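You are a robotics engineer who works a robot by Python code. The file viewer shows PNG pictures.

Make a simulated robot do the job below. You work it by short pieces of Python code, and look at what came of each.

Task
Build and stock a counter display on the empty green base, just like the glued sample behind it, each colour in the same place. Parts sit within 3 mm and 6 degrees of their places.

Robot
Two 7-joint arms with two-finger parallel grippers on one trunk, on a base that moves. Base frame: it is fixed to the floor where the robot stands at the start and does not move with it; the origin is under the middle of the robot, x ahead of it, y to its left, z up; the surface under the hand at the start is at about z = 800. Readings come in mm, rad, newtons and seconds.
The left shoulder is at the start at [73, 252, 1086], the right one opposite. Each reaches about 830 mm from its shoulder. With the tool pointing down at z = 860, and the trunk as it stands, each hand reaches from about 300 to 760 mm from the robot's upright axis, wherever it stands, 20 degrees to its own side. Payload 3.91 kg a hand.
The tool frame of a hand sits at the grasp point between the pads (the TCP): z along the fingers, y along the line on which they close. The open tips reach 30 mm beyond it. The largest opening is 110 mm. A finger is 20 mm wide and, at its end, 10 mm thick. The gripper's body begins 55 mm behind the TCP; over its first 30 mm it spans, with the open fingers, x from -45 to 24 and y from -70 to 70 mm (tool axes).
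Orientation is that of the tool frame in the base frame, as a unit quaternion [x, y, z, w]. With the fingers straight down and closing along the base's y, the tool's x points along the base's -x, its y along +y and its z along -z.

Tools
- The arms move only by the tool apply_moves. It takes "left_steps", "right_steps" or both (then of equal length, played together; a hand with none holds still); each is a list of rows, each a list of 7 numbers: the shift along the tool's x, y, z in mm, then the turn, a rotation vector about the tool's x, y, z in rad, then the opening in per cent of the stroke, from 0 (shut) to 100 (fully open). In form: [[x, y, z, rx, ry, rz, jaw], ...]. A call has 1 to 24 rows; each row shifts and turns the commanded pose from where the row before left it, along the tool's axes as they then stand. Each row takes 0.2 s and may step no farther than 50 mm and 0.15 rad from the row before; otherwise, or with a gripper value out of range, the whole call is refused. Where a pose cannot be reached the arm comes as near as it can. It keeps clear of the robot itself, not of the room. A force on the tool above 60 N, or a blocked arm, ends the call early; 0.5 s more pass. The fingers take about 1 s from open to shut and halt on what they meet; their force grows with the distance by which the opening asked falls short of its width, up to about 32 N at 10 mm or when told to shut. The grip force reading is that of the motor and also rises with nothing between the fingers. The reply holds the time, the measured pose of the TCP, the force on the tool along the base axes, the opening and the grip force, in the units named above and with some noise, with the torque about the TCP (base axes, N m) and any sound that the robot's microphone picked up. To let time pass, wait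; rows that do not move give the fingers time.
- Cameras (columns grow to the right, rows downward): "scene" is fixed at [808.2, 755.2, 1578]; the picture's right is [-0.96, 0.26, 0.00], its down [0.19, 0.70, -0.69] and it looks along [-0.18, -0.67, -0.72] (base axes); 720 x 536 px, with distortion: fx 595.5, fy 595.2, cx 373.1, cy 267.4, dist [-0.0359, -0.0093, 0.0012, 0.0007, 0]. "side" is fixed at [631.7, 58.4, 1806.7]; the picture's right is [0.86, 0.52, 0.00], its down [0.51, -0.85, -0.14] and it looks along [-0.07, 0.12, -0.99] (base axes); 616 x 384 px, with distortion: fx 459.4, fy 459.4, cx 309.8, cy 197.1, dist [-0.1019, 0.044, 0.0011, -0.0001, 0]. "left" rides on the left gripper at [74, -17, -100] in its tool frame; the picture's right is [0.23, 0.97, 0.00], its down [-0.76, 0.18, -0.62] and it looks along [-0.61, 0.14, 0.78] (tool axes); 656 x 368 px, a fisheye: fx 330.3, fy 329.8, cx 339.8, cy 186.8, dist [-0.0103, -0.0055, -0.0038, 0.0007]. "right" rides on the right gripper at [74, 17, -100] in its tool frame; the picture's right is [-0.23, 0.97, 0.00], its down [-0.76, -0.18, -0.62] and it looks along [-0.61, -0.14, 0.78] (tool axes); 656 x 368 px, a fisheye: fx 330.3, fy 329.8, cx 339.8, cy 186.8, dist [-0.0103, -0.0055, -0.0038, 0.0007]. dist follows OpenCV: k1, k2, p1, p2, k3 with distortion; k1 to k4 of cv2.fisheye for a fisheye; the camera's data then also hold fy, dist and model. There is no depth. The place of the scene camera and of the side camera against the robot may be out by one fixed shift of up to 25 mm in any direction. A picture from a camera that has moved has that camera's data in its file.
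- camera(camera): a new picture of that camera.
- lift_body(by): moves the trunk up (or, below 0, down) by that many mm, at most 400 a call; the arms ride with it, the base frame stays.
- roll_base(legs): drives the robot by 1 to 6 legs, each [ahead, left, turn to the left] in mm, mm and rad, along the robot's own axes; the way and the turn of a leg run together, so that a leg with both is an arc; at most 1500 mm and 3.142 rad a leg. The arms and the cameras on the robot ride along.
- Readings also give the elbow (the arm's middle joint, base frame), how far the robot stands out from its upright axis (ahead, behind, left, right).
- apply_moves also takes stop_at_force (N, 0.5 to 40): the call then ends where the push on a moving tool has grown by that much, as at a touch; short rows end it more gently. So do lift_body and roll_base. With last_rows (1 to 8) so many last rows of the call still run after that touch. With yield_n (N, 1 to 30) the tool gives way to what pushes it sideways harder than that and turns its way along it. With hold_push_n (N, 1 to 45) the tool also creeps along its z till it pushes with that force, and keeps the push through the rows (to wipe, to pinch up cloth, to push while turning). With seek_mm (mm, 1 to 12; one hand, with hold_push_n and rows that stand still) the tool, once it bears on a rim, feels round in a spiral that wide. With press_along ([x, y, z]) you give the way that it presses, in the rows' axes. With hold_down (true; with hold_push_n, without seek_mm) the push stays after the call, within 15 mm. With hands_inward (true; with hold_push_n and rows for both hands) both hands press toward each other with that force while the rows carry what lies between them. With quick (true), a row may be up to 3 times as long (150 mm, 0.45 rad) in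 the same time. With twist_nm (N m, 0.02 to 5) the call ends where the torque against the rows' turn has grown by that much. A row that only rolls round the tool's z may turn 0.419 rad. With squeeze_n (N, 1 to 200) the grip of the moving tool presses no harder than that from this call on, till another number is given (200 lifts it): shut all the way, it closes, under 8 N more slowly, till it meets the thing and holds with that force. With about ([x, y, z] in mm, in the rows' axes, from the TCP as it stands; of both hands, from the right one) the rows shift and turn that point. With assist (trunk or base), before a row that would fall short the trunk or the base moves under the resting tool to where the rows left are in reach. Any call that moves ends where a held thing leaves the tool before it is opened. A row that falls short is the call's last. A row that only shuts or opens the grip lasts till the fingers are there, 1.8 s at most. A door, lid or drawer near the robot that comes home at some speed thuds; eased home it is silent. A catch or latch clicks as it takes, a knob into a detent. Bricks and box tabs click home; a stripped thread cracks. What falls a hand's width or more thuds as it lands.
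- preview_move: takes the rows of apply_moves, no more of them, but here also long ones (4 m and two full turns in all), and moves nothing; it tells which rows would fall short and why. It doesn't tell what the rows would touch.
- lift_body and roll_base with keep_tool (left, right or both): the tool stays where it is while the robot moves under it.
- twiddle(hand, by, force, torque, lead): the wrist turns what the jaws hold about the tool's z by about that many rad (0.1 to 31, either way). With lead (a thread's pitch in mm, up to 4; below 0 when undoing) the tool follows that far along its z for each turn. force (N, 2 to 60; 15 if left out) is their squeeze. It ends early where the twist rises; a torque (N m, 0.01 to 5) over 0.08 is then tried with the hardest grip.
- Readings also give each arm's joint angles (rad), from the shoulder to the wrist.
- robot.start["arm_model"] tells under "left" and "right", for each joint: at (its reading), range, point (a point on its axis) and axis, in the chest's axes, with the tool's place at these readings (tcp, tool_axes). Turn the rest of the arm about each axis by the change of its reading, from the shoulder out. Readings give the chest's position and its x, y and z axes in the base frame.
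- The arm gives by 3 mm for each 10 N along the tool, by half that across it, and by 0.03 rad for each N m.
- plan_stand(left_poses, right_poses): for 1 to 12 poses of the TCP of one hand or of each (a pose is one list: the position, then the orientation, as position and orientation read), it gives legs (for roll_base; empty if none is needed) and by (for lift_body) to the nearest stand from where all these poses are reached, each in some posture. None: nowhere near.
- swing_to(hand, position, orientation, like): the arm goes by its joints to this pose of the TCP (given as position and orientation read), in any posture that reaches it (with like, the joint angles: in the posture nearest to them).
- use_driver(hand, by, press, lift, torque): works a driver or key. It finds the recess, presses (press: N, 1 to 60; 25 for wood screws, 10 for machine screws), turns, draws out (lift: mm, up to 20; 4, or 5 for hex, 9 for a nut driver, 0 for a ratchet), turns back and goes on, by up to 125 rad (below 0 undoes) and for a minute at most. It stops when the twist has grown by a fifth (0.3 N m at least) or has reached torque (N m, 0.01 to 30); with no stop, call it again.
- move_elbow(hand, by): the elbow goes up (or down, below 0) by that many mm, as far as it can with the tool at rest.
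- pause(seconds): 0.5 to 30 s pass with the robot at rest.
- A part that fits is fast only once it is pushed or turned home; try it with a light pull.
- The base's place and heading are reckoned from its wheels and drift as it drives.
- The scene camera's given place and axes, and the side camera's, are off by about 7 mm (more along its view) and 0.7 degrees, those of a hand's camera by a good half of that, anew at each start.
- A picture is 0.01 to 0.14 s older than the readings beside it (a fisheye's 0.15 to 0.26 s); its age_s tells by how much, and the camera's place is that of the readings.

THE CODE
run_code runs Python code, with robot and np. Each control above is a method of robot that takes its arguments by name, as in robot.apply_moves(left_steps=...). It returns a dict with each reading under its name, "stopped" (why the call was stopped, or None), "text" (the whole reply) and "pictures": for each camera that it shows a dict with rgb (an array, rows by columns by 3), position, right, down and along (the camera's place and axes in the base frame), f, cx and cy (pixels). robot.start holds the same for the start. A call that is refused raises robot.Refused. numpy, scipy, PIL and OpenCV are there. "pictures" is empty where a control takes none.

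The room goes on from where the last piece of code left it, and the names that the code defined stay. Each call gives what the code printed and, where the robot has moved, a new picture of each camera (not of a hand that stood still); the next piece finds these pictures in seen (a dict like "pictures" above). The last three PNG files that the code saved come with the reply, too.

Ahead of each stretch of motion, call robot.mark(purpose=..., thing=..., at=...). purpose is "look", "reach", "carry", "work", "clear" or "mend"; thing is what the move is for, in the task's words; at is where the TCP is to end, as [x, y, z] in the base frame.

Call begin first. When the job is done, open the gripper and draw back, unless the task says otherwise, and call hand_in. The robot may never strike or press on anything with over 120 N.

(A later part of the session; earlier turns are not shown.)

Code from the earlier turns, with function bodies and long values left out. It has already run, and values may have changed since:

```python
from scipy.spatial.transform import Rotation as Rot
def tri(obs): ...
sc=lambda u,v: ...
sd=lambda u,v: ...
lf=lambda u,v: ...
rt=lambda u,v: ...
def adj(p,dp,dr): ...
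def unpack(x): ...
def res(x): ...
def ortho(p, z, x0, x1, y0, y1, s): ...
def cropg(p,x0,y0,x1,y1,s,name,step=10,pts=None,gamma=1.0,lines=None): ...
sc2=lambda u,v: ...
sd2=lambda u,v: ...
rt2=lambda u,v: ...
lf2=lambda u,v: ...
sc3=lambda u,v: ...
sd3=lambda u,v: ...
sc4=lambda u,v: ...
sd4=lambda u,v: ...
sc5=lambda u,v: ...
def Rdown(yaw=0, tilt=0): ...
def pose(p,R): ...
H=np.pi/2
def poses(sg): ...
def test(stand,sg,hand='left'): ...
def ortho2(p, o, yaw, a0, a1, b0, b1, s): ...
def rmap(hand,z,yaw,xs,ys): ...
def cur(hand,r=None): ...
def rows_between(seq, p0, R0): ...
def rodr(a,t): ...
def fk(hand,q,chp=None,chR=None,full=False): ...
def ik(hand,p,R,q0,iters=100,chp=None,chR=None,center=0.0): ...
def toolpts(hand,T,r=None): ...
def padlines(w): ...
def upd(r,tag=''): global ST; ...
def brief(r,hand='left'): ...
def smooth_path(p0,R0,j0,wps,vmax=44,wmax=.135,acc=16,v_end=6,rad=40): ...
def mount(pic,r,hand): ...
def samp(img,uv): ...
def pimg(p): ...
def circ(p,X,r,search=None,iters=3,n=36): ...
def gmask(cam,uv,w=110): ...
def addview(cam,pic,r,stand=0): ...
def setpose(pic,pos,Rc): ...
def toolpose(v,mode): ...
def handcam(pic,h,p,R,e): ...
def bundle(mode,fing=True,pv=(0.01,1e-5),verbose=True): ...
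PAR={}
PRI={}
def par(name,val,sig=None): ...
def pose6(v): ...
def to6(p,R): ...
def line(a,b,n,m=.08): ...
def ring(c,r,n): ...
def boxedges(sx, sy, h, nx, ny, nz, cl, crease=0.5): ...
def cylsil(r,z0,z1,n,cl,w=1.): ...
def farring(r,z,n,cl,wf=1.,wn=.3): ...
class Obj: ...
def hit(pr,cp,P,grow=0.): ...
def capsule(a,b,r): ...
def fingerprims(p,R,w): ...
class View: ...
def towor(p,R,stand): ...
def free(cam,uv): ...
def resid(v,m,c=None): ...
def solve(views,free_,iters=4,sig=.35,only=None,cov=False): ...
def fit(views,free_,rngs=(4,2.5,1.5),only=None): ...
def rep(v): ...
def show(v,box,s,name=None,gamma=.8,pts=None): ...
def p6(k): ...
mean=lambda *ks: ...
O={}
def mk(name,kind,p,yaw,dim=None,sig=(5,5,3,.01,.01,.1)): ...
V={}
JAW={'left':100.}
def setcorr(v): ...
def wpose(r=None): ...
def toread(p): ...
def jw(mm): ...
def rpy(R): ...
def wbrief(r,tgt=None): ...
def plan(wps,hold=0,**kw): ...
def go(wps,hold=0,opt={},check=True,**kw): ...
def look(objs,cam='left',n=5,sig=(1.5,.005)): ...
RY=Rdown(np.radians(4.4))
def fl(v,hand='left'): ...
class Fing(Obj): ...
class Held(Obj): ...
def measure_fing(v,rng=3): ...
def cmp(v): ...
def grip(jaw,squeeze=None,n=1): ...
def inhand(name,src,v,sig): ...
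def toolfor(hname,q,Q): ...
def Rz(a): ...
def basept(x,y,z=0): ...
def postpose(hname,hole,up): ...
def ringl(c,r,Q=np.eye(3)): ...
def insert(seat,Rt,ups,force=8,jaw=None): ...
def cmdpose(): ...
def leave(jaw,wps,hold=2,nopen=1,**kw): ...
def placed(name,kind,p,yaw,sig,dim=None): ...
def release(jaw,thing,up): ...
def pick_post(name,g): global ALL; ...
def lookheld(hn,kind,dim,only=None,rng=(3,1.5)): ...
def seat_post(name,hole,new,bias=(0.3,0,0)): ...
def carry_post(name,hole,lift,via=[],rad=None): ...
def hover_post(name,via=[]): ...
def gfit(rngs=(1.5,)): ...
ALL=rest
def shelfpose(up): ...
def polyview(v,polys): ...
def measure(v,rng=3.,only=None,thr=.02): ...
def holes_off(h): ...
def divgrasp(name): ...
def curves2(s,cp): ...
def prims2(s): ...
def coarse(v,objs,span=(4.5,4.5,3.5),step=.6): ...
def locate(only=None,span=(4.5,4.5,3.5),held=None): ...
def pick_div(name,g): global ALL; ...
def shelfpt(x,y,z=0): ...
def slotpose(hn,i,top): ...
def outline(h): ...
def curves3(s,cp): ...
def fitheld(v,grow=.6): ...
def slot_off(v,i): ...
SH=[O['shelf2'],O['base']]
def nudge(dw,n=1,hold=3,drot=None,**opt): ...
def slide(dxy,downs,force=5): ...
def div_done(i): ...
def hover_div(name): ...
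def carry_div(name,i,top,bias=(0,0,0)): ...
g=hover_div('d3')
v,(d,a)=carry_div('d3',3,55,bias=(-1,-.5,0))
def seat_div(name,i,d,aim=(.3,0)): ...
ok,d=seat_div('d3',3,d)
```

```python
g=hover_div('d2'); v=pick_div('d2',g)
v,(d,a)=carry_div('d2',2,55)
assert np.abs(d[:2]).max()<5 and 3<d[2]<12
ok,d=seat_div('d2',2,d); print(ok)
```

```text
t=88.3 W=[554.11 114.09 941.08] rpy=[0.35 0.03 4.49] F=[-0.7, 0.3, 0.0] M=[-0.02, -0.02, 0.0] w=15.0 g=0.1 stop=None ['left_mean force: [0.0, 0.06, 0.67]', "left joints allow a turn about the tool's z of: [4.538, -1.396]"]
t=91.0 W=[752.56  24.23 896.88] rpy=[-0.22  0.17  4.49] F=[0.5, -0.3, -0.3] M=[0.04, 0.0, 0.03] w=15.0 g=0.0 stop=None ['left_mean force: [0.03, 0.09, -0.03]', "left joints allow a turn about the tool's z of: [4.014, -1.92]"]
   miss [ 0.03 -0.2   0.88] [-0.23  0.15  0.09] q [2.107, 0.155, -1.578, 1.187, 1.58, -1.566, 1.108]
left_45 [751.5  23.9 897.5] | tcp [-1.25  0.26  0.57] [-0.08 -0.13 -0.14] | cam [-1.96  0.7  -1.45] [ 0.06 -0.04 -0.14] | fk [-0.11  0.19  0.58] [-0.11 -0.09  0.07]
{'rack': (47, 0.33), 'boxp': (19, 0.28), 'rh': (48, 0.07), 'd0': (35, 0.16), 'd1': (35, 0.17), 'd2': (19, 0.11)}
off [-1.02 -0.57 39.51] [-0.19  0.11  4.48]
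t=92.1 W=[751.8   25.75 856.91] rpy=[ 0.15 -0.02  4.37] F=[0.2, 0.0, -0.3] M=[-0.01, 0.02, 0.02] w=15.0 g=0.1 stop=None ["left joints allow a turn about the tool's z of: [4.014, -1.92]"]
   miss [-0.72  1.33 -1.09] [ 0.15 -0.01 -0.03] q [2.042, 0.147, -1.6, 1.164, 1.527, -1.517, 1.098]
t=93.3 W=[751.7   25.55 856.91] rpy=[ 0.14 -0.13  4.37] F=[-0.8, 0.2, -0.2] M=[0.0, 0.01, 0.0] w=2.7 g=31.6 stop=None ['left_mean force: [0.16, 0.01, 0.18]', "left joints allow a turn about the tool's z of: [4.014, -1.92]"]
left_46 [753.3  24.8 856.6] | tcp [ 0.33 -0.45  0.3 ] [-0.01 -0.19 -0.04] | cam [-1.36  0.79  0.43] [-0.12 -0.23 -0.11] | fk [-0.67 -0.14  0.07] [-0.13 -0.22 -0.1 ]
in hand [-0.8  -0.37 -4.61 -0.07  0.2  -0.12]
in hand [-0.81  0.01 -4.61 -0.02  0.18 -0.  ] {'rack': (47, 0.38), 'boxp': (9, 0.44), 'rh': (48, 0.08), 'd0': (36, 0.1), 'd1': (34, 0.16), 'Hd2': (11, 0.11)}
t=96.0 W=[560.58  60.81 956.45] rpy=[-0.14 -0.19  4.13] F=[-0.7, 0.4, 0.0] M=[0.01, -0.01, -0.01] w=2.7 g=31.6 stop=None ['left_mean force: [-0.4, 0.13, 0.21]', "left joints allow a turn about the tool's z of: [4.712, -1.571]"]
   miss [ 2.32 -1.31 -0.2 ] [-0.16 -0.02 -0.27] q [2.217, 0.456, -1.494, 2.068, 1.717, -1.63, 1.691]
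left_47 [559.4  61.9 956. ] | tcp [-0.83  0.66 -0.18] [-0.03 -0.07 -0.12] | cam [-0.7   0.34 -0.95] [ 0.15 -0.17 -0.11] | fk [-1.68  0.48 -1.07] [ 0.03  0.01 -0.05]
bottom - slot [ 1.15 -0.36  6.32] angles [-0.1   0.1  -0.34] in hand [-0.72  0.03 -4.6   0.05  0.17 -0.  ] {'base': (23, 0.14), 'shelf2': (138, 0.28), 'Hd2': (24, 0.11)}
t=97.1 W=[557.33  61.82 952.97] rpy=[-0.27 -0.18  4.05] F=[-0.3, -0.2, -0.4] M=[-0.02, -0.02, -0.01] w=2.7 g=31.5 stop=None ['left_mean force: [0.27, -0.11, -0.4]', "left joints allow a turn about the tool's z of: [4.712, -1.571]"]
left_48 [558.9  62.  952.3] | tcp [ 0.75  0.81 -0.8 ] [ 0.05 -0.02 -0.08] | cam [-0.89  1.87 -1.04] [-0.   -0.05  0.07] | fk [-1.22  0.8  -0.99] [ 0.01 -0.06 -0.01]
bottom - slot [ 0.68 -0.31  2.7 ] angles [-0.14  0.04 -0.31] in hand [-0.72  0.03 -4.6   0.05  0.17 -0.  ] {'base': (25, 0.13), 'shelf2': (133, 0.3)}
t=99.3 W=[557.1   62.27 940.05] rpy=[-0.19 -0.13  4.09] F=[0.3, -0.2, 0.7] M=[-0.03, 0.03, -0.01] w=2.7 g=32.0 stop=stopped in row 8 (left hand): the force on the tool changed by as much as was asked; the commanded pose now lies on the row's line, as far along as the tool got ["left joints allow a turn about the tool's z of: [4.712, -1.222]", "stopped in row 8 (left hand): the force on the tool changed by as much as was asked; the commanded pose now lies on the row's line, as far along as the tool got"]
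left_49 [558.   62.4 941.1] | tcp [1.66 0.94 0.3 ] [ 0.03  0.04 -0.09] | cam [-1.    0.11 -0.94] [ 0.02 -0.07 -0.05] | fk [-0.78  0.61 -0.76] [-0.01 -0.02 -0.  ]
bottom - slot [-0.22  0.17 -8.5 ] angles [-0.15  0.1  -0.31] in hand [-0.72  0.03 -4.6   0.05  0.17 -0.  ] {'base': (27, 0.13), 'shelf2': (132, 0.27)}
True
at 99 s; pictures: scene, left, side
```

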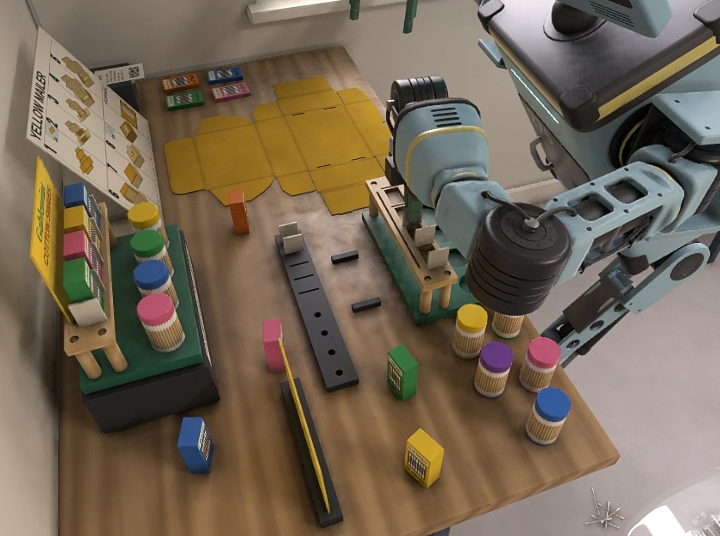

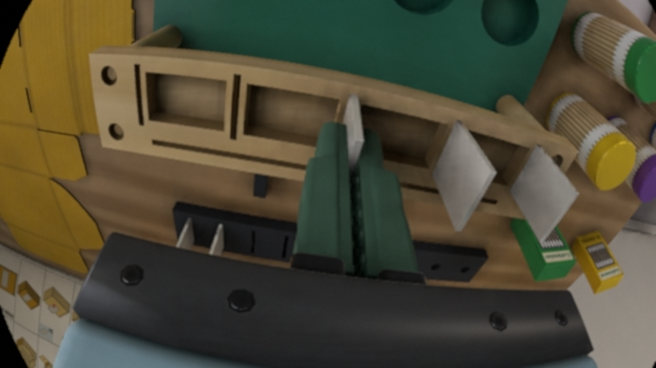

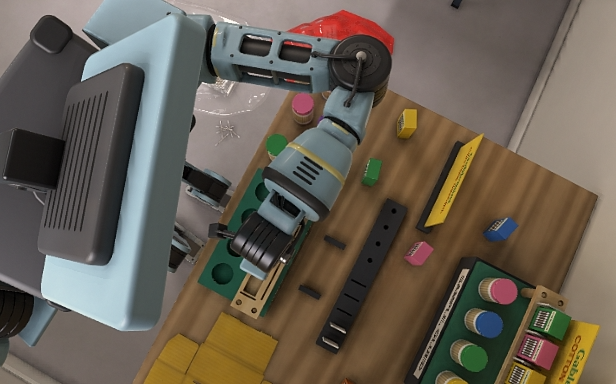

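```python
g=hover_div('d1'); v=pick_div('d1',g)
v,(d,a)=carry_div('d1',1,55)
assert np.abs(d[:2]).max()<5 and 3<d[2]<12
ok,d=seat_div('d1',1,d); print(ok)
```

```text
t=99.8 W=[558.01  62.39 941.04] rpy=[-0.2  -0.07  4.08] F=[0.8, -0.4, -0.7] M=[-0.01, 0.03, 0.01] w=15.1 g=0.1 stop=None ['left_mean force: [0.39, -0.15, 0.07]', "left joints allow a turn about the tool's z of: [4.712, -1.222]"]
t=102.4 W=[755.81  -9.07 894.34] rpy=[0.04 0.15 4.54] F=[0.0, -0.9, 0.0] M=[0.01, 0.01, 0.0] w=15.1 g=0.0 stop=None ['left_mean force: [0.07, 0.19, -0.01]', "left joints allow a turn about the tool's z of: [4.014, -1.92]"]
   miss [ 0.8   0.34 -1.66] [0.03 0.15 0.14] q [2.105, 0.051, -1.58, 1.075, 1.578, -1.564, 1.103]
left_50 [753.8  -9.8 895.7] | tcp [-0.35  0.2   1.64] [-0.18 -0.14 -0.49] | cam [-2.   -1.09  0.39] [-0.09 -0.11 -0.6 ] | fk [-0.06 -0.13  0.39] [-0.18 -0.19 -0.45]
{'rack': (51, 0.32), 'boxp': (19, 0.4), 'rh': (48, 0.07), 'd0': (35, 0.16), 'd1': (19, 0.21)}
off [-1.21 -0.4  37.69] [-0.19 -0.01  4.13]
t=103.4 W=[754.6   -9.21 861.09] rpy=[-0.18  0.11  4.13] F=[0.0, 0.0, -0.3] M=[-0.01, -0.02, 0.0] w=15.1 g=0.0 stop=None ["left joints allow a turn about the tool's z of: [4.014, -1.92]"]
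   miss [-0.41  0.21  3.09] [-0.19  0.09 -0.27] q [2.046, 0.044, -1.597, 1.054, 1.536, -1.518, 1.091]
t=104.4 W=[754.6   -9.31 861.09] rpy=[-0.18  0.11  4.13] F=[-0.4, -0.5, -0.6] M=[-0.01, -0.02, 0.02] w=1.8 g=32.2 stop=None ['left_mean force: [-0.07, -0.02, 0.21]', "left joints allow a turn about the tool's z of: [4.014, -1.92]"]
left_51 [756.1  -9.8 858.7] | tcp [ 1.14 -0.32 -0.76] [ 0.01 -0.18 -0.07] | cam [-1.28  0.05 -1.37] [ 0.09 -0.14 -0.03] | fk [ 0.16 -0.51 -1.04] [-0.01 -0.09 -0.04]
in hand [-1.04  0.5  -6.58  0.07 -0.05 -0.24]
in hand [-0.91 -0.09 -6.58 -0.02 -0.06  0.02] {'rack': (35, 0.23), 'boxp': (7, 0.29), 'rh': (43, 0.1), 'd0': (34, 0.14), 'Hd1': (11, 0.11)}
t=107.1 W=[563.54   9.55 955.89] rpy=[0.   0.05 4.56] F=[-0.2, 0.0, -0.1] M=[0.01, 0.0, 0.02] w=1.8 g=32.3 stop=None ['left_mean force: [0.01, 0.02, -0.63]', "left joints allow a turn about the tool's z of: [4.712, -1.222]"]
   miss [ 1.1   0.22 -2.73] [-0.02 -0.01  0.19] q [2.22, 0.291, -1.492, 1.946, 1.716, -1.634, 1.742]
left_52 [562.1   9.7 957. ] | tcp [-0.28 -0.13  0.38] [-0.03 -0.07 -0.01] | cam [-0.63  0.4  -0.37] [ 0.04 -0.01 -0.01] | fk [0.02 0.27 0.82] [-0.06 -0.1   0.09]
bottom - slot [-0.2   0.45  5.44] angles [-0.01  0.07  0.25] in hand [-0.75 -0.06 -6.55  0.02 -0.1   0.02] {'base': (45, 0.12), 'shelf2': (117, 0.33), 'Hd1': (23, 0.1)}
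t=108.2 W=[562.92   8.75 955.63] rpy=[-0.03  0.16  4.62] F=[0.6, -0.7, 0.6] M=[0.0, 0.0, 0.01] w=1.8 g=32.2 stop=None ['left_mean force: [-0.39, -0.49, -0.18]', "left joints allow a turn about the tool's z of: [4.712, -1.222]"]
left_53 [563.8   9.2 954.5] | tcp [ 0.6   0.29 -0.77] [-0.04 -0.09 -0.03] | cam [ 0.26  0.09 -0.37] [ 0.06  0.02 -0.02] | fk [-0.38 -0.03  0.36] [-0.11  0.01  0.08]
bottom - slot [ 1.45 -0.27  2.88] angles [-0.02  0.05  0.23] in hand [-0.75 -0.06 -6.55  0.02 -0.1   0.02] {'base': (43, 0.11), 'shelf2': (121, 0.35)}
t=109.1 W=[563.1    8.86 951.68] rpy=[-0.04  0.03  4.6 ] F=[-1.4, 0.0, 0.1] M=[0.02, 0.01, -0.01] w=1.8 g=31.8 stop=None ['left_mean force: [0.12, 0.16, -0.18]', "left joints allow a turn about the tool's z of: [4.712, -1.222]"]
left_54 [562.8   9.3 952.5] | tcp [0.33 0.71 0.01] [-0.01 -0.04  0.  ] | cam [-0.02  1.54 -0.12] [ 0.13 -0.09  0.01] | fk [-0.27  0.34  0.14] [ 0.09 -0.07  0.15]
bottom - slot [ 0.55 -0.05  0.86] angles [ 0.01 -0.02  0.26] in hand [-0.75 -0.06 -6.55  0.02 -0.1   0.02] {'base': (45, 0.09), 'shelf2': (118, 0.34)}
t=111.3 W=[561.83  10.27 943.65] rpy=[-0.    0.08  4.63] F=[0.4, 0.7, 0.2] M=[-0.02, -0.04, -0.02] w=1.8 g=32.1 stop=stopped in row 8 (left hand): the force on the tool changed by as much as was asked; the commanded pose now lies on the row's line, as far along as the tool got ["left joints allow a turn about the tool's z of: [4.712, -1.222]", "stopped in row 8 (left hand): the force on the tool changed by as much as was asked; the commanded pose now lies on the row's line, as far along as the tool got"]
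left_55 [562.    9.3 943.5] | tcp [ 0.49 -0.26 -0.12] [-0.06 -0.01  0.  ] | cam [-1.15  0.97 -0.08] [0.07 0.04 0.01] | fk [-0.04  0.34  0.26] [-0.05 -0.08  0.14]
bottom - slot [-0.31 -0.   -8.06] angles [-0.04  0.01  0.26] in hand [-0.75 -0.06 -6.55  0.02 -0.1   0.02] {'base': (46, 0.12), 'shelf2': (114, 0.37)}
True
at 111 s; pictures: scene, left, side
```

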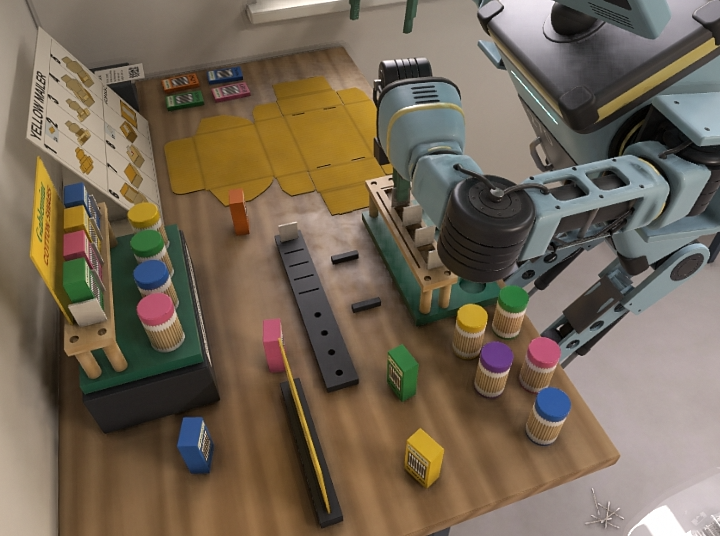

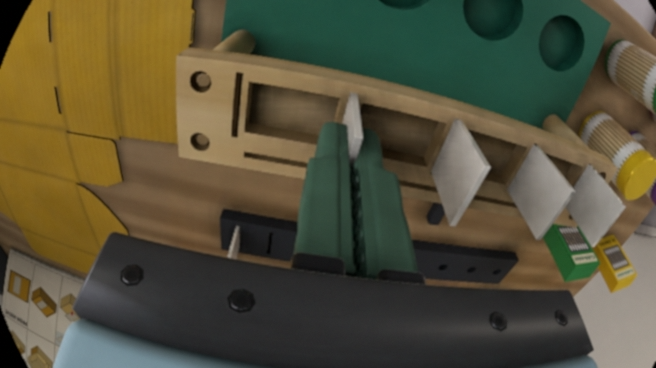

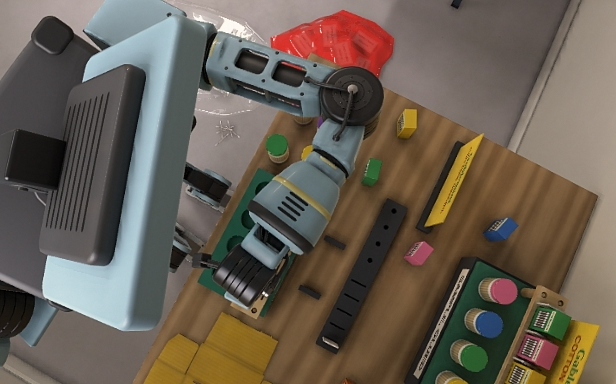

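```python
g=hover_div('d0'); v=pick_div('d0',g)
v,(d,a)=carry_div('d0',0,55)
show(v,(280,50,420,200),7,'a.png');
```

```text
t=112.0 W=[561.89   9.21 943.53] rpy=[-0.06  0.11  4.63] F=[0.1, 0.1, -1.2] M=[-0.04, 0.03, -0.01] w=14.9 g=0.1 stop=None ['left_mean force: [0.17, -0.16, 0.66]', "left joints allow a turn about the tool's z of: [4.712, -1.222]"]
t=114.5 W=[756.23 -44.46 895.13] rpy=[-0.05  0.22  4.63] F=[0.3, 0.5, -0.2] M=[-0.02, 0.05, 0.03] w=14.9 g=0.1 stop=None ['left_mean force: [0.09, -0.05, -0.35]', "left joints allow a turn about the tool's z of: [4.014, -1.92]"]
   miss [-1.37 -0.98 -0.87] [-0.07  0.22  0.23] q [2.101, -0.066, -1.56, 0.935, 1.562, -1.578, 1.08]
left_56 [756.  -44.5 895.3] | tcp [ 0.24 -0.32  0.07] [-0.01 -0.08 -0.07] | cam [-1.55  0.78  0.04] [ 0.1   0.06 -0.06] | fk [0.85 0.1  1.19] [-0.04 -0.02 -0.03]
{'rack': (40, 0.32), 'boxp': (18, 0.3), 'rh': (48, 0.08), 'd0': (19, 0.09)}
off [-1.62 -1.04 37.32] [-0.01  0.15  4.56]
t=115.8 W=[757.68 -44.42 859.32] rpy=[-0.13  0.04  3.98] F=[-0.5, 0.0, -1.0] M=[0.01, 0.01, 0.0] w=14.9 g=0.1 stop=None ["left joints allow a turn about the tool's z of: [4.014, -1.92]"]
   miss [ 0.08 -0.94  1.32] [-0.13  0.03 -0.42] q [2.07, -0.072, -1.618, 0.916, 1.567, -1.511, 1.059]
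t=116.7 W=[758.98 -43.82 857.42] rpy=[-0.13  0.04  3.98] F=[0.0, 0.0, 0.4] M=[0.01, -0.01, 0.0] w=1.9 g=32.3 stop=None ['left_mean force: [-0.2, 0.29, -0.11]', "left joints allow a turn about the tool's z of: [4.014, -1.92]"]
left_57 [758.4 -43.5 858.6] | tcp [-0.31 -0.03  1.29] [ 0.02 -0.11 -0.01] | cam [-1.05 -0.17  0.56] [-0.08 -0.12 -0.07] | fk [ 0.11  0.75 -0.54] [-0.1  -0.1  -0.01]
in hand [-0.82  0.12 -6.56 -0.    0.01  0.3 ]
in hand [-0.72 -0.07 -6.56 -0.03 -0.01  0.01] {'rack': (37, 0.15), 'boxp': (7, 0.31), 'rh': (31, 0.06), 'Hd0': (11, 0.1)}
t=119.2 W=[567.42 -41.75 960.14] rpy=[0.02 0.12 4.62] F=[0.8, 0.0, -0.9] M=[-0.01, 0.0, -0.02] w=1.9 g=32.3 stop=None ['left_mean force: [-0.24, 0.04, -0.28]', "left joints allow a turn about the tool's z of: [4.712, -1.222]"]
   miss [1.12 1.85 1.54] [-0.02  0.1   0.24] q [2.225, 0.136, -1.494, 1.792, 1.707, -1.637, 1.742]
left_58 [568.1 -41.3 959.7] | tcp [0.34 0.44 0.82] [-0.01 -0.09 -0.02] | cam [-0.73  1.24 -0.51] [ 0.04  0.03 -0.  ] | fk [0.36 1.73 0.85] [-0.14  0.01  0.13]
bottom - slot [2.15 2.16 8.13] angles [-0.07  0.04  0.2 ] in hand [-0.46 -0.02 -6.5  -0.07 -0.1  -0.02] {'base': (59, 0.1), 'shelf2': (105, 0.32), 'Hd0': (23, 0.11)}
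at 119 s; pictures: scene, left, side, a.png
```

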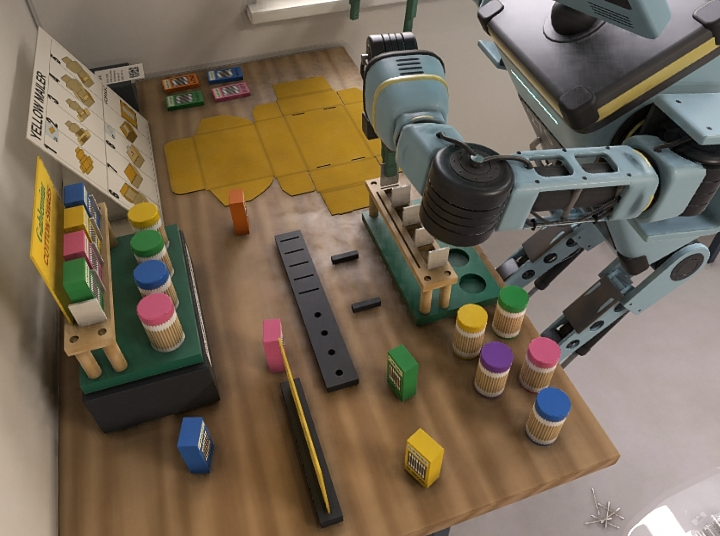

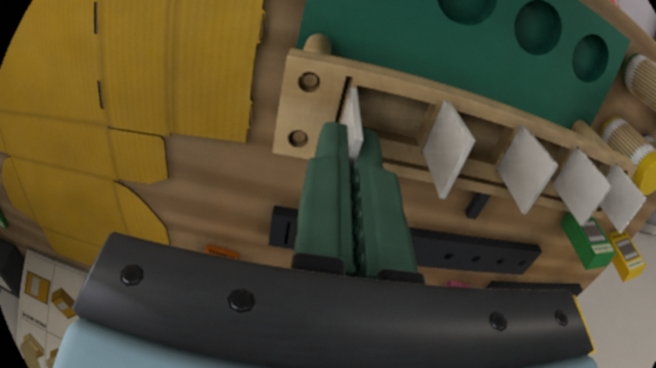

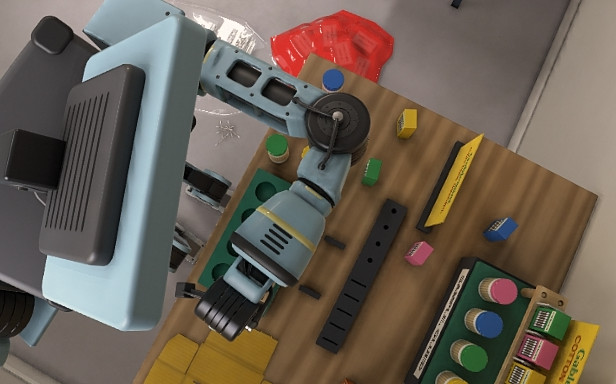

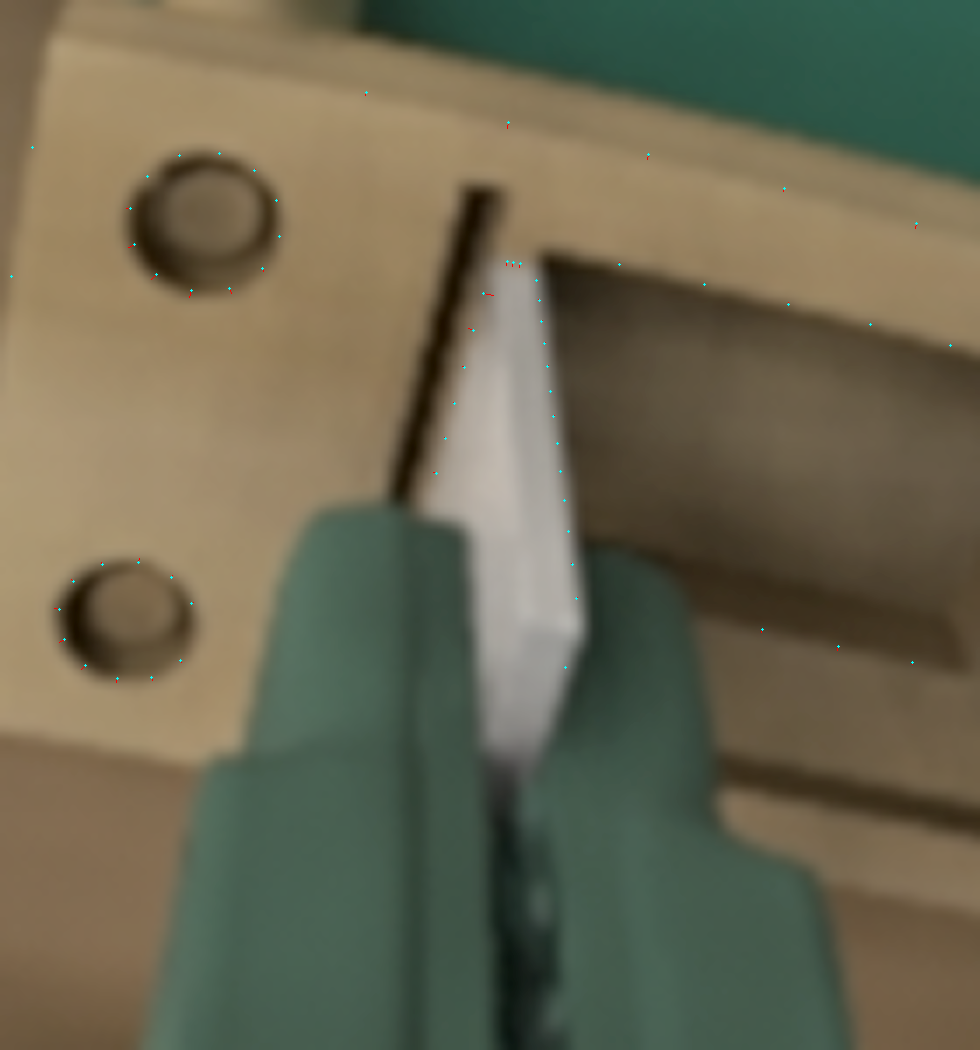

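```python
vv=[V[k] for k in['left_35','left_42','left_47','left_52','left_58']]
fit(vv,['shelf2','Dshelf']+['V'+w.name for w in vv],(1.5,1.5),only=SH); print(p6('shelf2')-p6('base'),PAR['Dshelf'],[rep(w)['shelf2'] for w in vv])
setcorr(v); d,a=slot_off(v,0)
ok,d=seat_div('d0',0,d); print(ok)
```

```text
[ 0.09 -0.19 76.11  0.02 -0.    0.07] [ 58.01 276.05   5.61  -7.01  53.01  19.9   27.38  43.28] [(152, 0.07), (155, 0.08), (138, 0.07), (117, 0.1), (106, 0.11)]
bottom - slot [1.94 2.17 8.43] angles [-0.11 -0.03  0.14] in hand [-0.46 -0.02 -6.5  -0.07 -0.1  -0.02] {'Hd0': (23, 0.11), 'base': (59, 0.08), 'shelf2': (106, 0.11)}
t=120.3 W=[565.31 -44.   954.65] rpy=[-0.02 -0.05  4.4 ] F=[-0.8, 1.1, 0.1] M=[0.01, -0.02, 0.0] w=1.9 g=32.1 stop=None ['left_mean force: [0.07, -0.02, 0.0]', "left joints allow a turn about the tool's z of: [4.712, -1.222]"]
left_59 [565.9 -44.5 953.1] | tcp [ 0.72 -0.22 -0.42] [-0.07 -0.06  0.14] | cam [-0.55  0.99 -0.26] [-0.05 -0.06 -0.02] | fk [-0.16  1.31  0.91] [-0.13 -0.07 -0.03]
bottom - slot [-0.34 -0.86  1.61] angles [-0.16 -0.03  0.06] in hand [-0.46 -0.02 -6.5  -0.07 -0.1  -0.02] {'base': (66, 0.07), 'shelf2': (95, 0.11)}
t=121.2 W=[566.57 -45.14 952.02] rpy=[0.05 0.06 4.66] F=[-1.1, -0.3, -0.4] M=[0.02, -0.06, -0.02] w=1.9 g=32.3 stop=None ['left_mean force: [-0.02, -0.05, 0.21]', "left joints allow a turn about the tool's z of: [4.712, -1.222]"]
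left_60 [566.  -44.3 952. ] | tcp [ 0.19  0.58 -0.45] [-0.12 -0.1   0.08] | cam [-0.32  1.97 -0.21] [ 0.04 -0.08  0.07] | fk [-0.1   1.54  0.41] [-0.05 -0.11  0.02]
bottom - slot [-0.11 -0.62  0.47] angles [-0.1  -0.07  0.11] in hand [-0.46 -0.02 -6.5  -0.07 -0.1  -0.02] {'base': (65, 0.06), 'shelf2': (96, 0.1)}
t=122.1 W=[566.53 -44.24 951.49] rpy=[-0.01  0.02  4.6 ] F=[-0.1, -0.3, -0.4] M=[0.02, -0.01, -0.01] w=1.9 g=32.6 stop=None ['left_mean force: [0.35, 0.03, -0.36]', "left joints allow a turn about the tool's z of: [4.712, -1.222]"]
left_61 [567.3 -43.7 951.9] | tcp [ 0.94  1.16 -0.04] [-0.13 -0.08  0.08] | cam [-1.49  0.35 -0.4 ] [-0.05 -0.07 -0.06] | fk [-0.02  1.64  0.19] [-0.04 -0.09  0.01]
bottom - slot [ 1.17 -0.04  0.39] angles [-0.11 -0.05  0.11] in hand [-0.46 -0.02 -6.5  -0.07 -0.1  -0.02] {'base': (63, 0.07), 'shelf2': (94, 0.09)}
t=124.2 W=[567.38 -43.65 943.41] rpy=[-0.02  0.04  4.59] F=[0.4, -0.3, 0.9] M=[0.01, 0.0, 0.02] w=1.9 g=31.9 stop=stopped in row 8 (left hand): the force on the tool changed by as much as was asked; the commanded pose now lies on the row's line, as far along as the tool got ["left joints allow a turn about the tool's z of: [4.712, -1.222]", "stopped in row 8 (left hand): the force on the tool changed by as much as was asked; the commanded pose now lies on the row's line, as far along as the tool got"]
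left_62 [565.9 -44.1 943. ] | tcp [-0.56  0.74 -0.46] [-0.13 -0.12  0.08] | cam [0.13 0.64 0.48] [ 0.01 -0.18 -0.07] | fk [-0.01  1.48  0.86] [-0.03 -0.09 -0.  ]
bottom - slot [-0.22 -0.35 -8.53] angles [-0.11 -0.09  0.11] in hand [-0.46 -0.02 -6.5  -0.07 -0.1  -0.02] {'base': (68, 0.07), 'shelf2': (90, 0.11)}
True
at 124 s; pictures: scene, left, side
```

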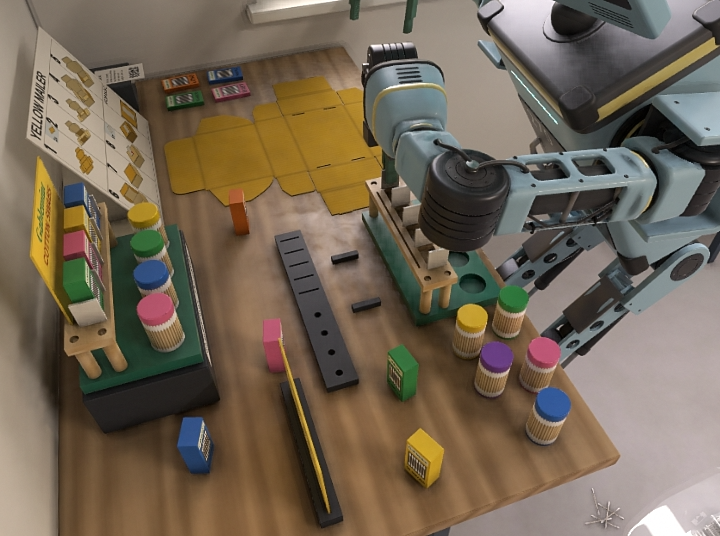

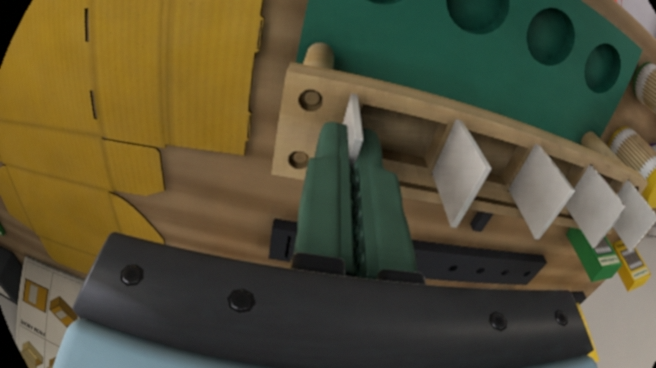

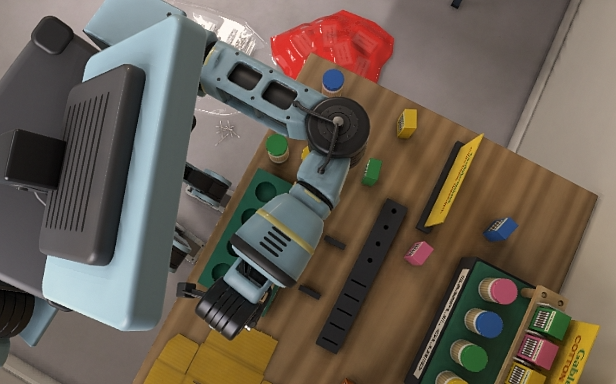

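```python
def boxgrasp(c): return np.r_[PAR['box'+c][:2],880.6],Rdown(PAR['box'+c][5]-H)
def hover_box(c,thing,up,z,via=[],rad=None):
    g,Rg=boxgrasp(c); p0,R0=wpose(); j=JAW['left']
    robot.mark(purpose='reach',thing=thing,at=toread(g))
    r=go([(p0+[0,0,up],R0,j)]+via+[(np.r_[g[:2],z],Rg,jw(40)),(g+[0,0,42],Rg,jw(40))],hold=3,rad=rad or [20,50])
    return g,Rg
release(jw(15),'divider',40)
g,Rg=hover_box('y','yellow box',56,995)
v=locate(only=[o for o in ALL if o.name in('boxy','boxg','rack','rh','holder','sign','boxp') or o.kind=='tub']); print(rep(v)); print('off',v.tool()[0]-g,rpy(v.tool()[1]))
show(v,(0,0,656,290),2.2,'a.png');
```

```text
t=124.8 W=[565.89 -44.18 942.88] rpy=[-0.13  0.01  4.48] F=[0.2, -0.1, -0.7] M=[0.0, -0.02, 0.01] w=14.7 g=0.0 stop=None ['left_mean force: [-0.17, -0.08, 0.63]', "left joints allow a turn about the tool's z of: [4.712, -1.222]"]
t=128.8 W=[657.56 443.68 923.68] rpy=[  0.12   0.15 -61.46] F=[-0.8, -0.8, -0.1] M=[0.03, 0.01, 0.04] w=39.7 g=0.0 stop=None ['left_mean force: [-0.15, -0.4, -0.07]', "left joints allow a turn about the tool's z of: [2.269, -3.491]"]
   miss [-1.94  0.05  1.08] [ 0.19 -0.04 -0.  ] q [2.019, 1.23, -1.377, 1.703, 1.552, -1.689, -0.606]
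left_63 [659.8 443.5 924.8] | tcp [1.72 0.57 0.63] [-0.13 -0.13  0.02] | cam [ 0.6   0.13 -0.41] [-0.11 -0.14 -0.  ] | fk [-0.47  0.    0.17] [-0.15 -0.13  0.01]
{'holder': (8, 0.22), 'sign': (7, 0.11), 'boxg': (4, 0.51), 'boxy': (50, 0.32), 'tubY': (35, 0.36), 'tubG': (28, 0.2), 'tubV': (52, 0.27), 'tubP': (11, 0.87)}
off [ 0.34 -0.12 44.17] [  0.13   0.14 -61.52]
at 129 s; pictures: scene, left, side, a.png
```

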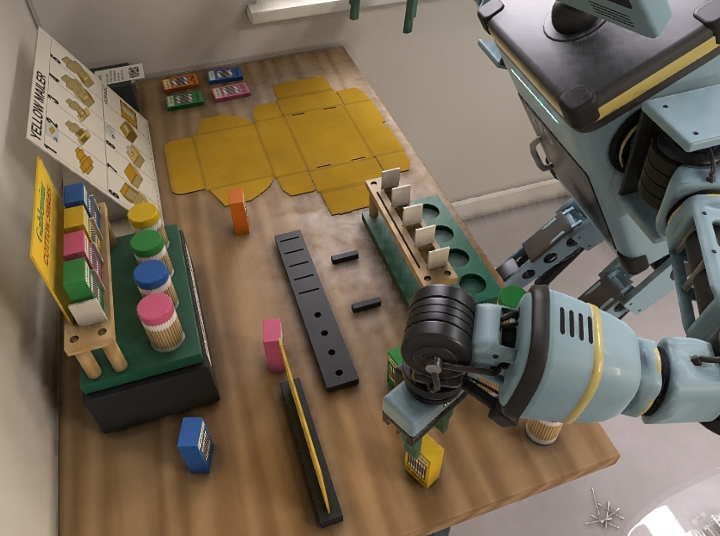

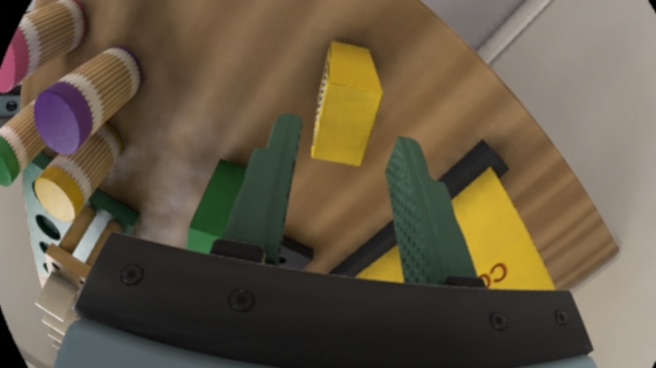

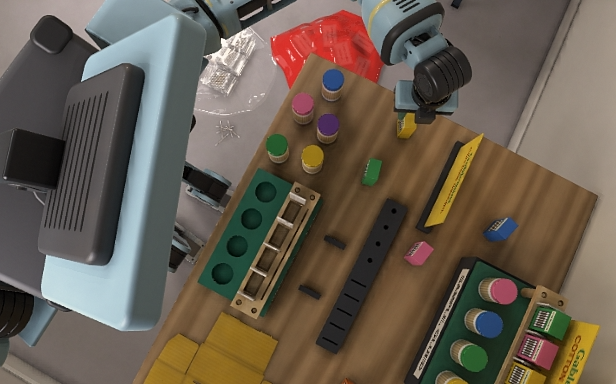

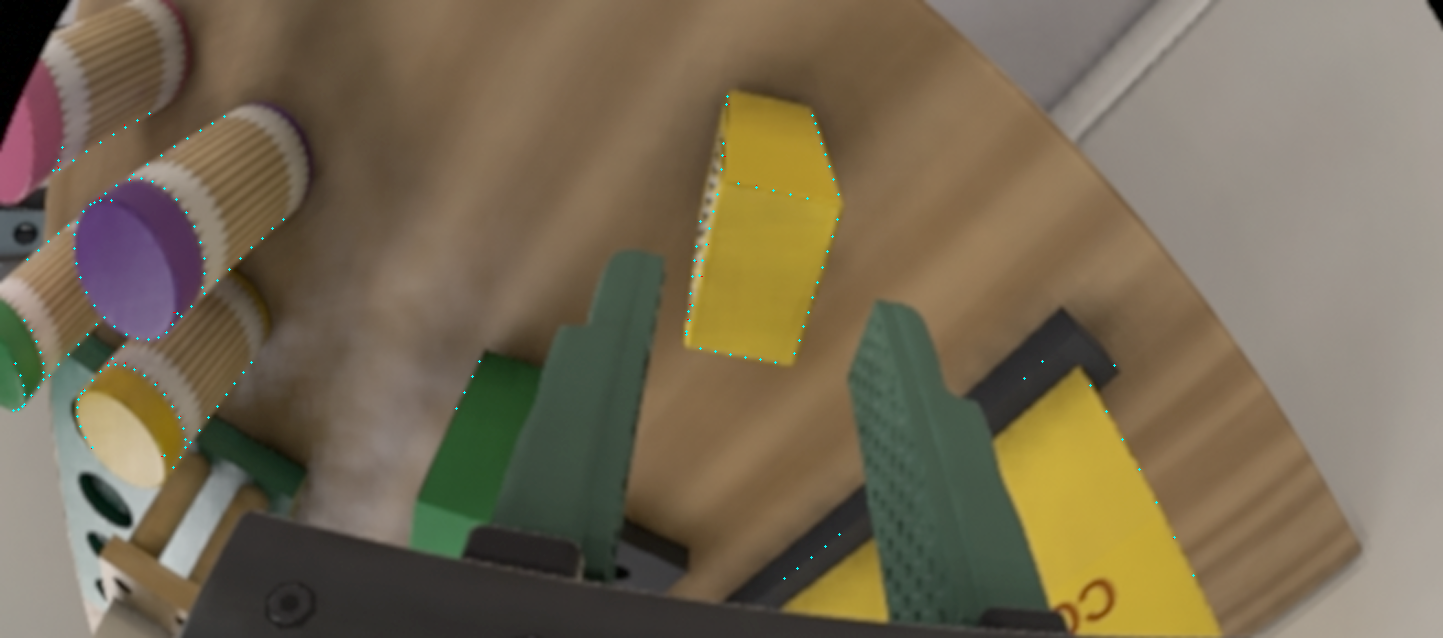

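```python
s_=look(ALL,'scene'); d_=look(ALL,'side')
SD=[O['sd%d'%i] for i in range(5)]
fit([s_,d_],[o.name for o in SD],(2,1.5),only=SD)
ps,Rs=O['shelf2'].frame()
for i,o in enumerate(SD): print(o.name,Rs.T@(PAR[o.name][:3]-ps)-[-7,(i-2)*53,0],p6(o.name)[3:])
def curves4(s,cp):
    if s.kind!='bx': return curves3(s,cp)
    p,R=s.frame(); cl=R.T@(cp-p); D=PAR['D'+s.dim]; a,b,h=D[0]/2,D[1]/2,D[2]; o=[]
    fx={t:t*cl[0]>a for t in(1,-1)}; fy={t:t*cl[1]>b for t in(1,-1)}
    for t in(1,-1):
        o.append((*line([-a,t*b,0],[a,t*b,0],10,.12),.5 if fy[t] else 1.))
        o.append((*line([t*a,-b,0],[t*a,b,0],12),.2 if fx[t] else 1.))
        o.append((*line([-a,t*b,-h],[a,t*b,-h],10,.12),1. if fy[t] else 0))
        o.append((*line([t*a,-b,-h],[t*a,b,-h],12),.7 if fx[t] else 0))
        for u in(1,-1): o.append((*line([t*a,u*b,0],[t*a,u*b,-h],16,.05),1. if fx[t]!=fy[u] else 0))
    P=np.concatenate([q[0] for q in o]);T=np.concatenate([q[1] for q in o]);W=np.concatenate([np.full(len(q[0]),q[2]) for q in o])
    return P@R.T+p,T@R.T,W,np.zeros(len(W))
def prims4(s):
    if s.kind!='bx': return prims2(s)
    p,R=s.frame(); D=PAR['D'+s.dim]; return [('b',p+R@[0,0,-D[2]/2],R,D[:3]/2)]
Obj.curves=curves4; Obj.prims=prims4
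par('Dbx',[25.8,41.9,78],[.3,.3,.5])
for c in 'gypb':
    o=O['box'+c]; o.kind='bx'; o.dim='bx'; o.keys[1]='Dbx'
    for w in V.values(): w.meas.pop(o.name,None)
vv=[V[k] for k in['scene0','side0','left0','right0','left1','left2','left_1','left_6','left_14','left_63']]
BX=[O['box'+c] for c in 'gypb']
fit(vv,[o.name for o in BX]+['Dbx'],(2,1.5),only=BX); print(PAR['Dbx'],[p6(o.name) for o in BX])
fit([v],['V'+v.name],(2,1.5),only=[O['boxy'],O['tubV'],O['sign']]); setcorr(v); g,Rg=boxgrasp('y'); print('off',v.tool()[0]-g,rep(v))
def pick_box(c,g,Rg,world):
    global ALL
    name='box'+c
    go([(g+[0,0,26],Rg,jw(40)),(g,Rg,jw(40))],hold=3,rad=8)
    v=locate(only=[O[k] for k in world+[name]]); print('off',v.tool()[0]-g,rpy(v.tool()[1]),rep(v))
    hn='H'+name; h=inhand(hn,O[name],v,1); print('in hand',p6(hn))
    r=grip(0,squeeze=16,n=3); assert 22<r['left_grip_width']<27
    PAR[hn][[1,3,5]]=[0,0,H]; PRI[hn]=(PAR[hn].copy(),np.array([.6,.25,.5,.003,.004,.004]))
    ALL=[o for o in ALL if o.name!=name]
    v=look(ALL); v.objs=ALL+[Held(hn,'bx','bx',v)]; PAR['V'+v.name][:]=PAR['V'+list(V)[-2]]; fitheld(v); print('in hand',p6(hn),rep(v)); return v
v=pick_box('y',g,Rg,['tubV','tubY','sign','boxg'])
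show(v,(240,20,460,260),4.5,'a.png');
```

```text
sd0 [-0.45  1.98 40.06] [0.16 0.   4.46]
sd1 [-0.45 -0.23 40.08] [-0.02 -0.    4.39]
sd2 [-0.47 -0.19 40.11] [-0.08 -0.    4.41]
sd3 [ 0.12  1.9  39.94] [-0.22 -0.    4.46]
sd4 [ 0.42  2.15 39.97] [ 0.17 -0.    4.38]
[25.34 41.52 79.15] [array([647.76, 308.69, 878.76,   0.  ,   0.  ,  16.4 ]), array([659.51, 443.65, 878.86,  -0.  ,   0.  ,  28.55]), array([820.92, 210.37, 878.81,  -0.  ,  -0.  ,  -7.78]), array([948.29, 347.34, 878.  ,   0.  ,   0.  , -14.02])]
off [ 0.37 -0.28 44.11] {'holder': (8, 0.24), 'tubY': (35, 0.4), 'tubG': (28, 0.26), 'tubP': (11, 0.89), 'boxg': (12, 0.45), 'sign': (7, 0.13), 'boxy': (92, 0.22), 'tubV': (53, 0.25)}
t=130.1 W=[659.39 443.37 879.91] rpy=[ -0.19  -0.08 -61.57] F=[0.1, -0.1, 0.2] M=[0.01, 0.03, -0.02] w=39.7 g=0.0 stop=None ['left_mean force: [0.13, -0.66, -0.16]', "left joints allow a turn about the tool's z of: [2.269, -3.491]"]
   miss [-0.13 -0.29 -0.69] [-0.16  0.13 -0.12] q [1.929, 1.239, -1.396, 1.71, 1.518, -1.587, -0.609]
left_66 [658.2 443.1 879.4] | tcp [0.55 0.14 0.09] [-0.03 -0.14  0.1 ] | cam [-0.08  1.44 -0.88] [ 0.08 -0.12  0.02] | fk [-0.23 -0.29 -0.87] [-0.05 -0.07  0.03]
off [-1.35 -0.58 -1.16] [ -0.15  -0.11 -61.49] {'sign': (4, 0.25), 'boxy': (90, 0.26), 'tubY': (4, 0.12), 'tubV': (42, 0.42)}
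in hand [ 0.13  1.46 -0.58  0.15  0.11 90.04]
t=131.7 W=[658.27 443.07 879.44] rpy=[ -0.15  -0.11 -61.49] F=[0.5, 0.2, 0.1] M=[0.01, 0.0, 0.02] w=25.0 g=13.3 stop=None ['left_mean force: [0.14, 0.16, 0.22]', "left joints allow a turn about the tool's z of: [2.269, -3.491]"]
in hand [ 0.41 -0.38 -0.83  0.03  0.18 89.95] {'Hboxy': (64, 0.16)}
at 132 s; pictures: scene, left, side, a.png
```

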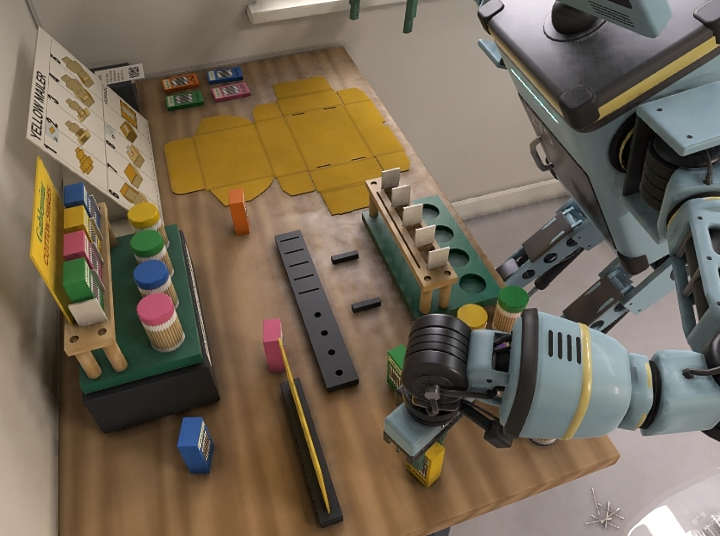

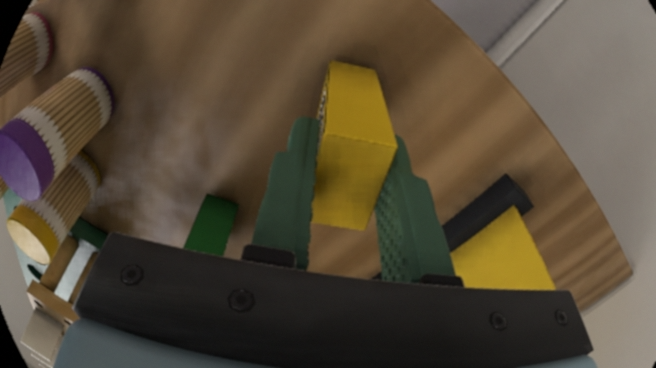

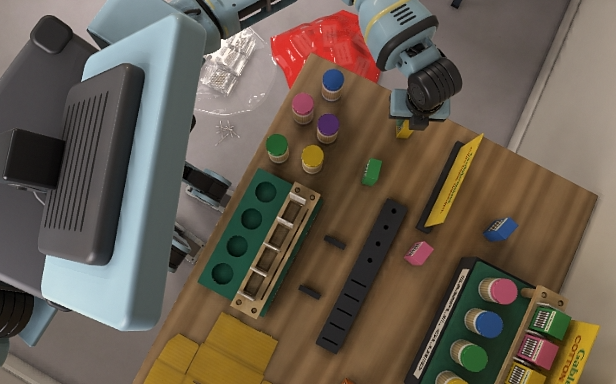

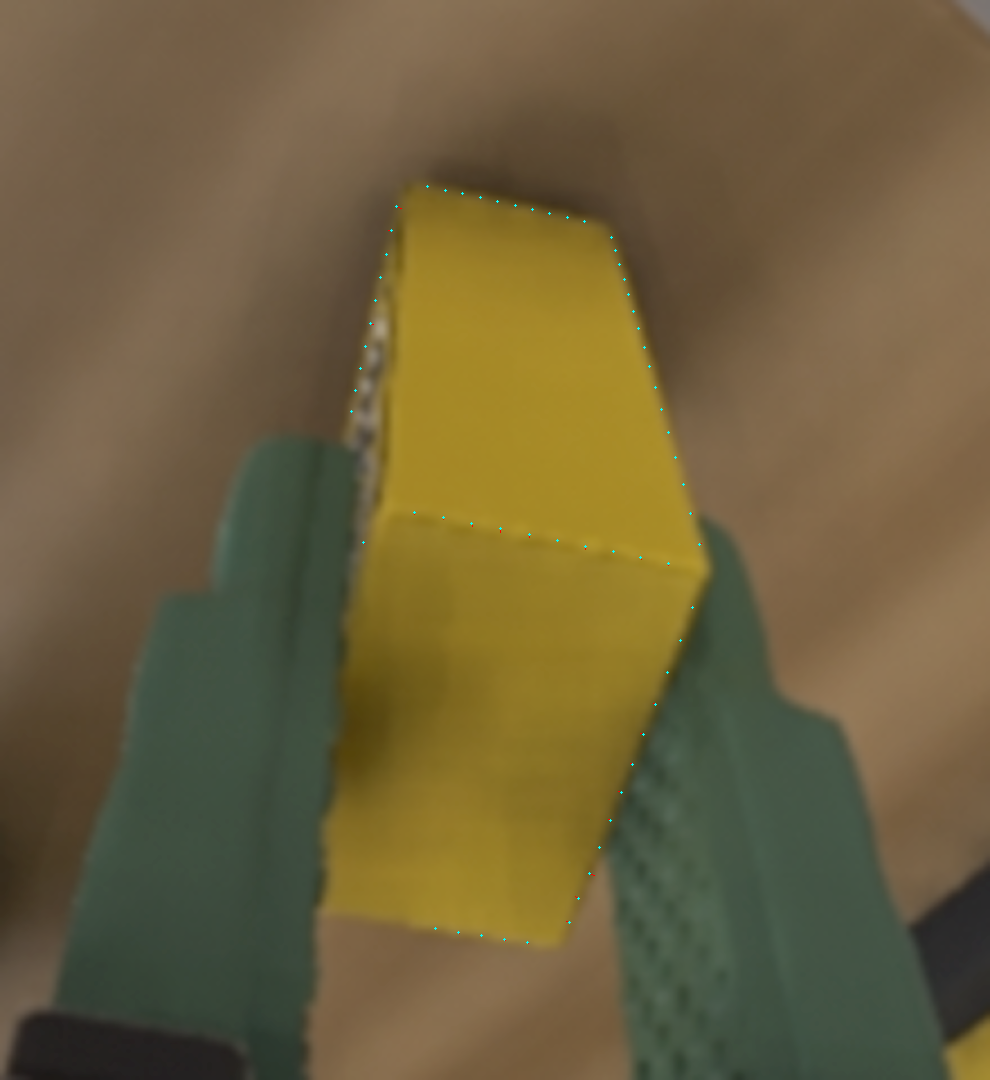

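```python
def pockpose(hn,i,bottom):
    p,R=O['shelf2'].frame(); return toolfor(hn,shelfpt(PAR['Dshelf'][3],(i-1.5)*PAR['Dshelf'][4],bottom+78.5),R)
def pock_off(v,i):
    h=v.objs[-1]; q,Q=h.frame(); p,R=O['shelf2'].frame()
    d=R.T@(q+Q@[0,0,-78.5]-shelfpt(PAR['Dshelf'][3],(i-1.5)*PAR['Dshelf'][4])); a=np.degrees(Rot.from_matrix(R.T@Q).as_rotvec())
    print('bottom - pocket',d,'angles',a,'in hand',p6(h.name),rep(v)); return d,a
for i,o in enumerate(SD): PAR[o.name][:]=PRI[o.name][0]
def carry_box(c,i,thing,rad=(110,18),via=[]):
    hn='Hbox'+c; tg,Rt=pockpose(hn,i,48); p0,R0=wpose(); z=tg[2]+20
    robot.mark(purpose='carry',thing=thing,at=toread(pockpose(hn,i,-8)[0]))
    go([(np.r_[p0[:2],z],R0,0)]+via+[(np.r_[tg[:2],z],Rt,0),(tg,Rt,0)],hold=3,rad=list(rad))
    v=locate(only=SH+[O['rack'],O['rh']],held=(hn,'bx','bx')); fitheld(v); return v,pock_off(v,i)
v,(d,a)=carry_box('y',1,'yellow box')
fit([v],[o.name for o in SD],(3,2,1.5),only=SD)
for i,o in enumerate(SD): print(o.name,Rs.T@(PAR[o.name][:3]-ps)-[-7,(i-2)*53,0],p6(o.name)[3:],rep(v).get(o.name))
show(v,(100,0,560,290),3,'a.png');
```

```text
t=135.4 W=[ 562.98   36.31 1024.04] rpy=[  0.04  -0.28 -85.44] F=[-0.5, -0.1, -0.5] M=[0.02, -0.01, -0.03] w=25.0 g=13.9 stop=None ['left_mean force: [-0.09, 0.01, -0.47]', "left joints allow a turn about the tool's z of: [3.142, -3.142]"]
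   miss [ 3.11  0.47 -0.33] [-0.11 -0.08  0.04] q [2.367, 0.367, -1.436, 1.943, 1.881, -1.686, 0.119]
left_68 [ 561.8   35.8 1023.6] | tcp [-0.65 -0.33 -0.37] [-0.07  0.03  0.03] | cam [-1.65  1.37 -0.39] [-0.15 -0.12  0.05] | fk [-0.47  0.13  0.3 ] [-0.09 -0.04 -0.08]
bottom - pocket [ 1.73 -0.29 47.35] angles [-0.13  0.08 -0.05] in hand [ 0.37 -0.45 -0.69  0.05  0.2  89.93] {'base': (54, 0.1), 'rack': (38, 0.06), 'shelf2': (29, 0.09), 'rh': (12, 0.13), 'Hboxy': (64, 0.13)}
sd0 [-0.01 -0.02 40.  ] [0.   0.   4.46] None
sd1 [-0.47  0.12 40.01] [-0.08  0.01  4.4 ] (6, 0.24)
sd2 [-0.44 -0.08 40.04] [-0.64  0.04  4.39] (40, 0.13)
sd3 [ 0.09  0.27 39.96] [0.   0.   4.39] None
sd4 [ 0.16  0.32 39.94] [0.   0.   4.39] None
at 135 s; pictures: scene, left, side, a.png
```

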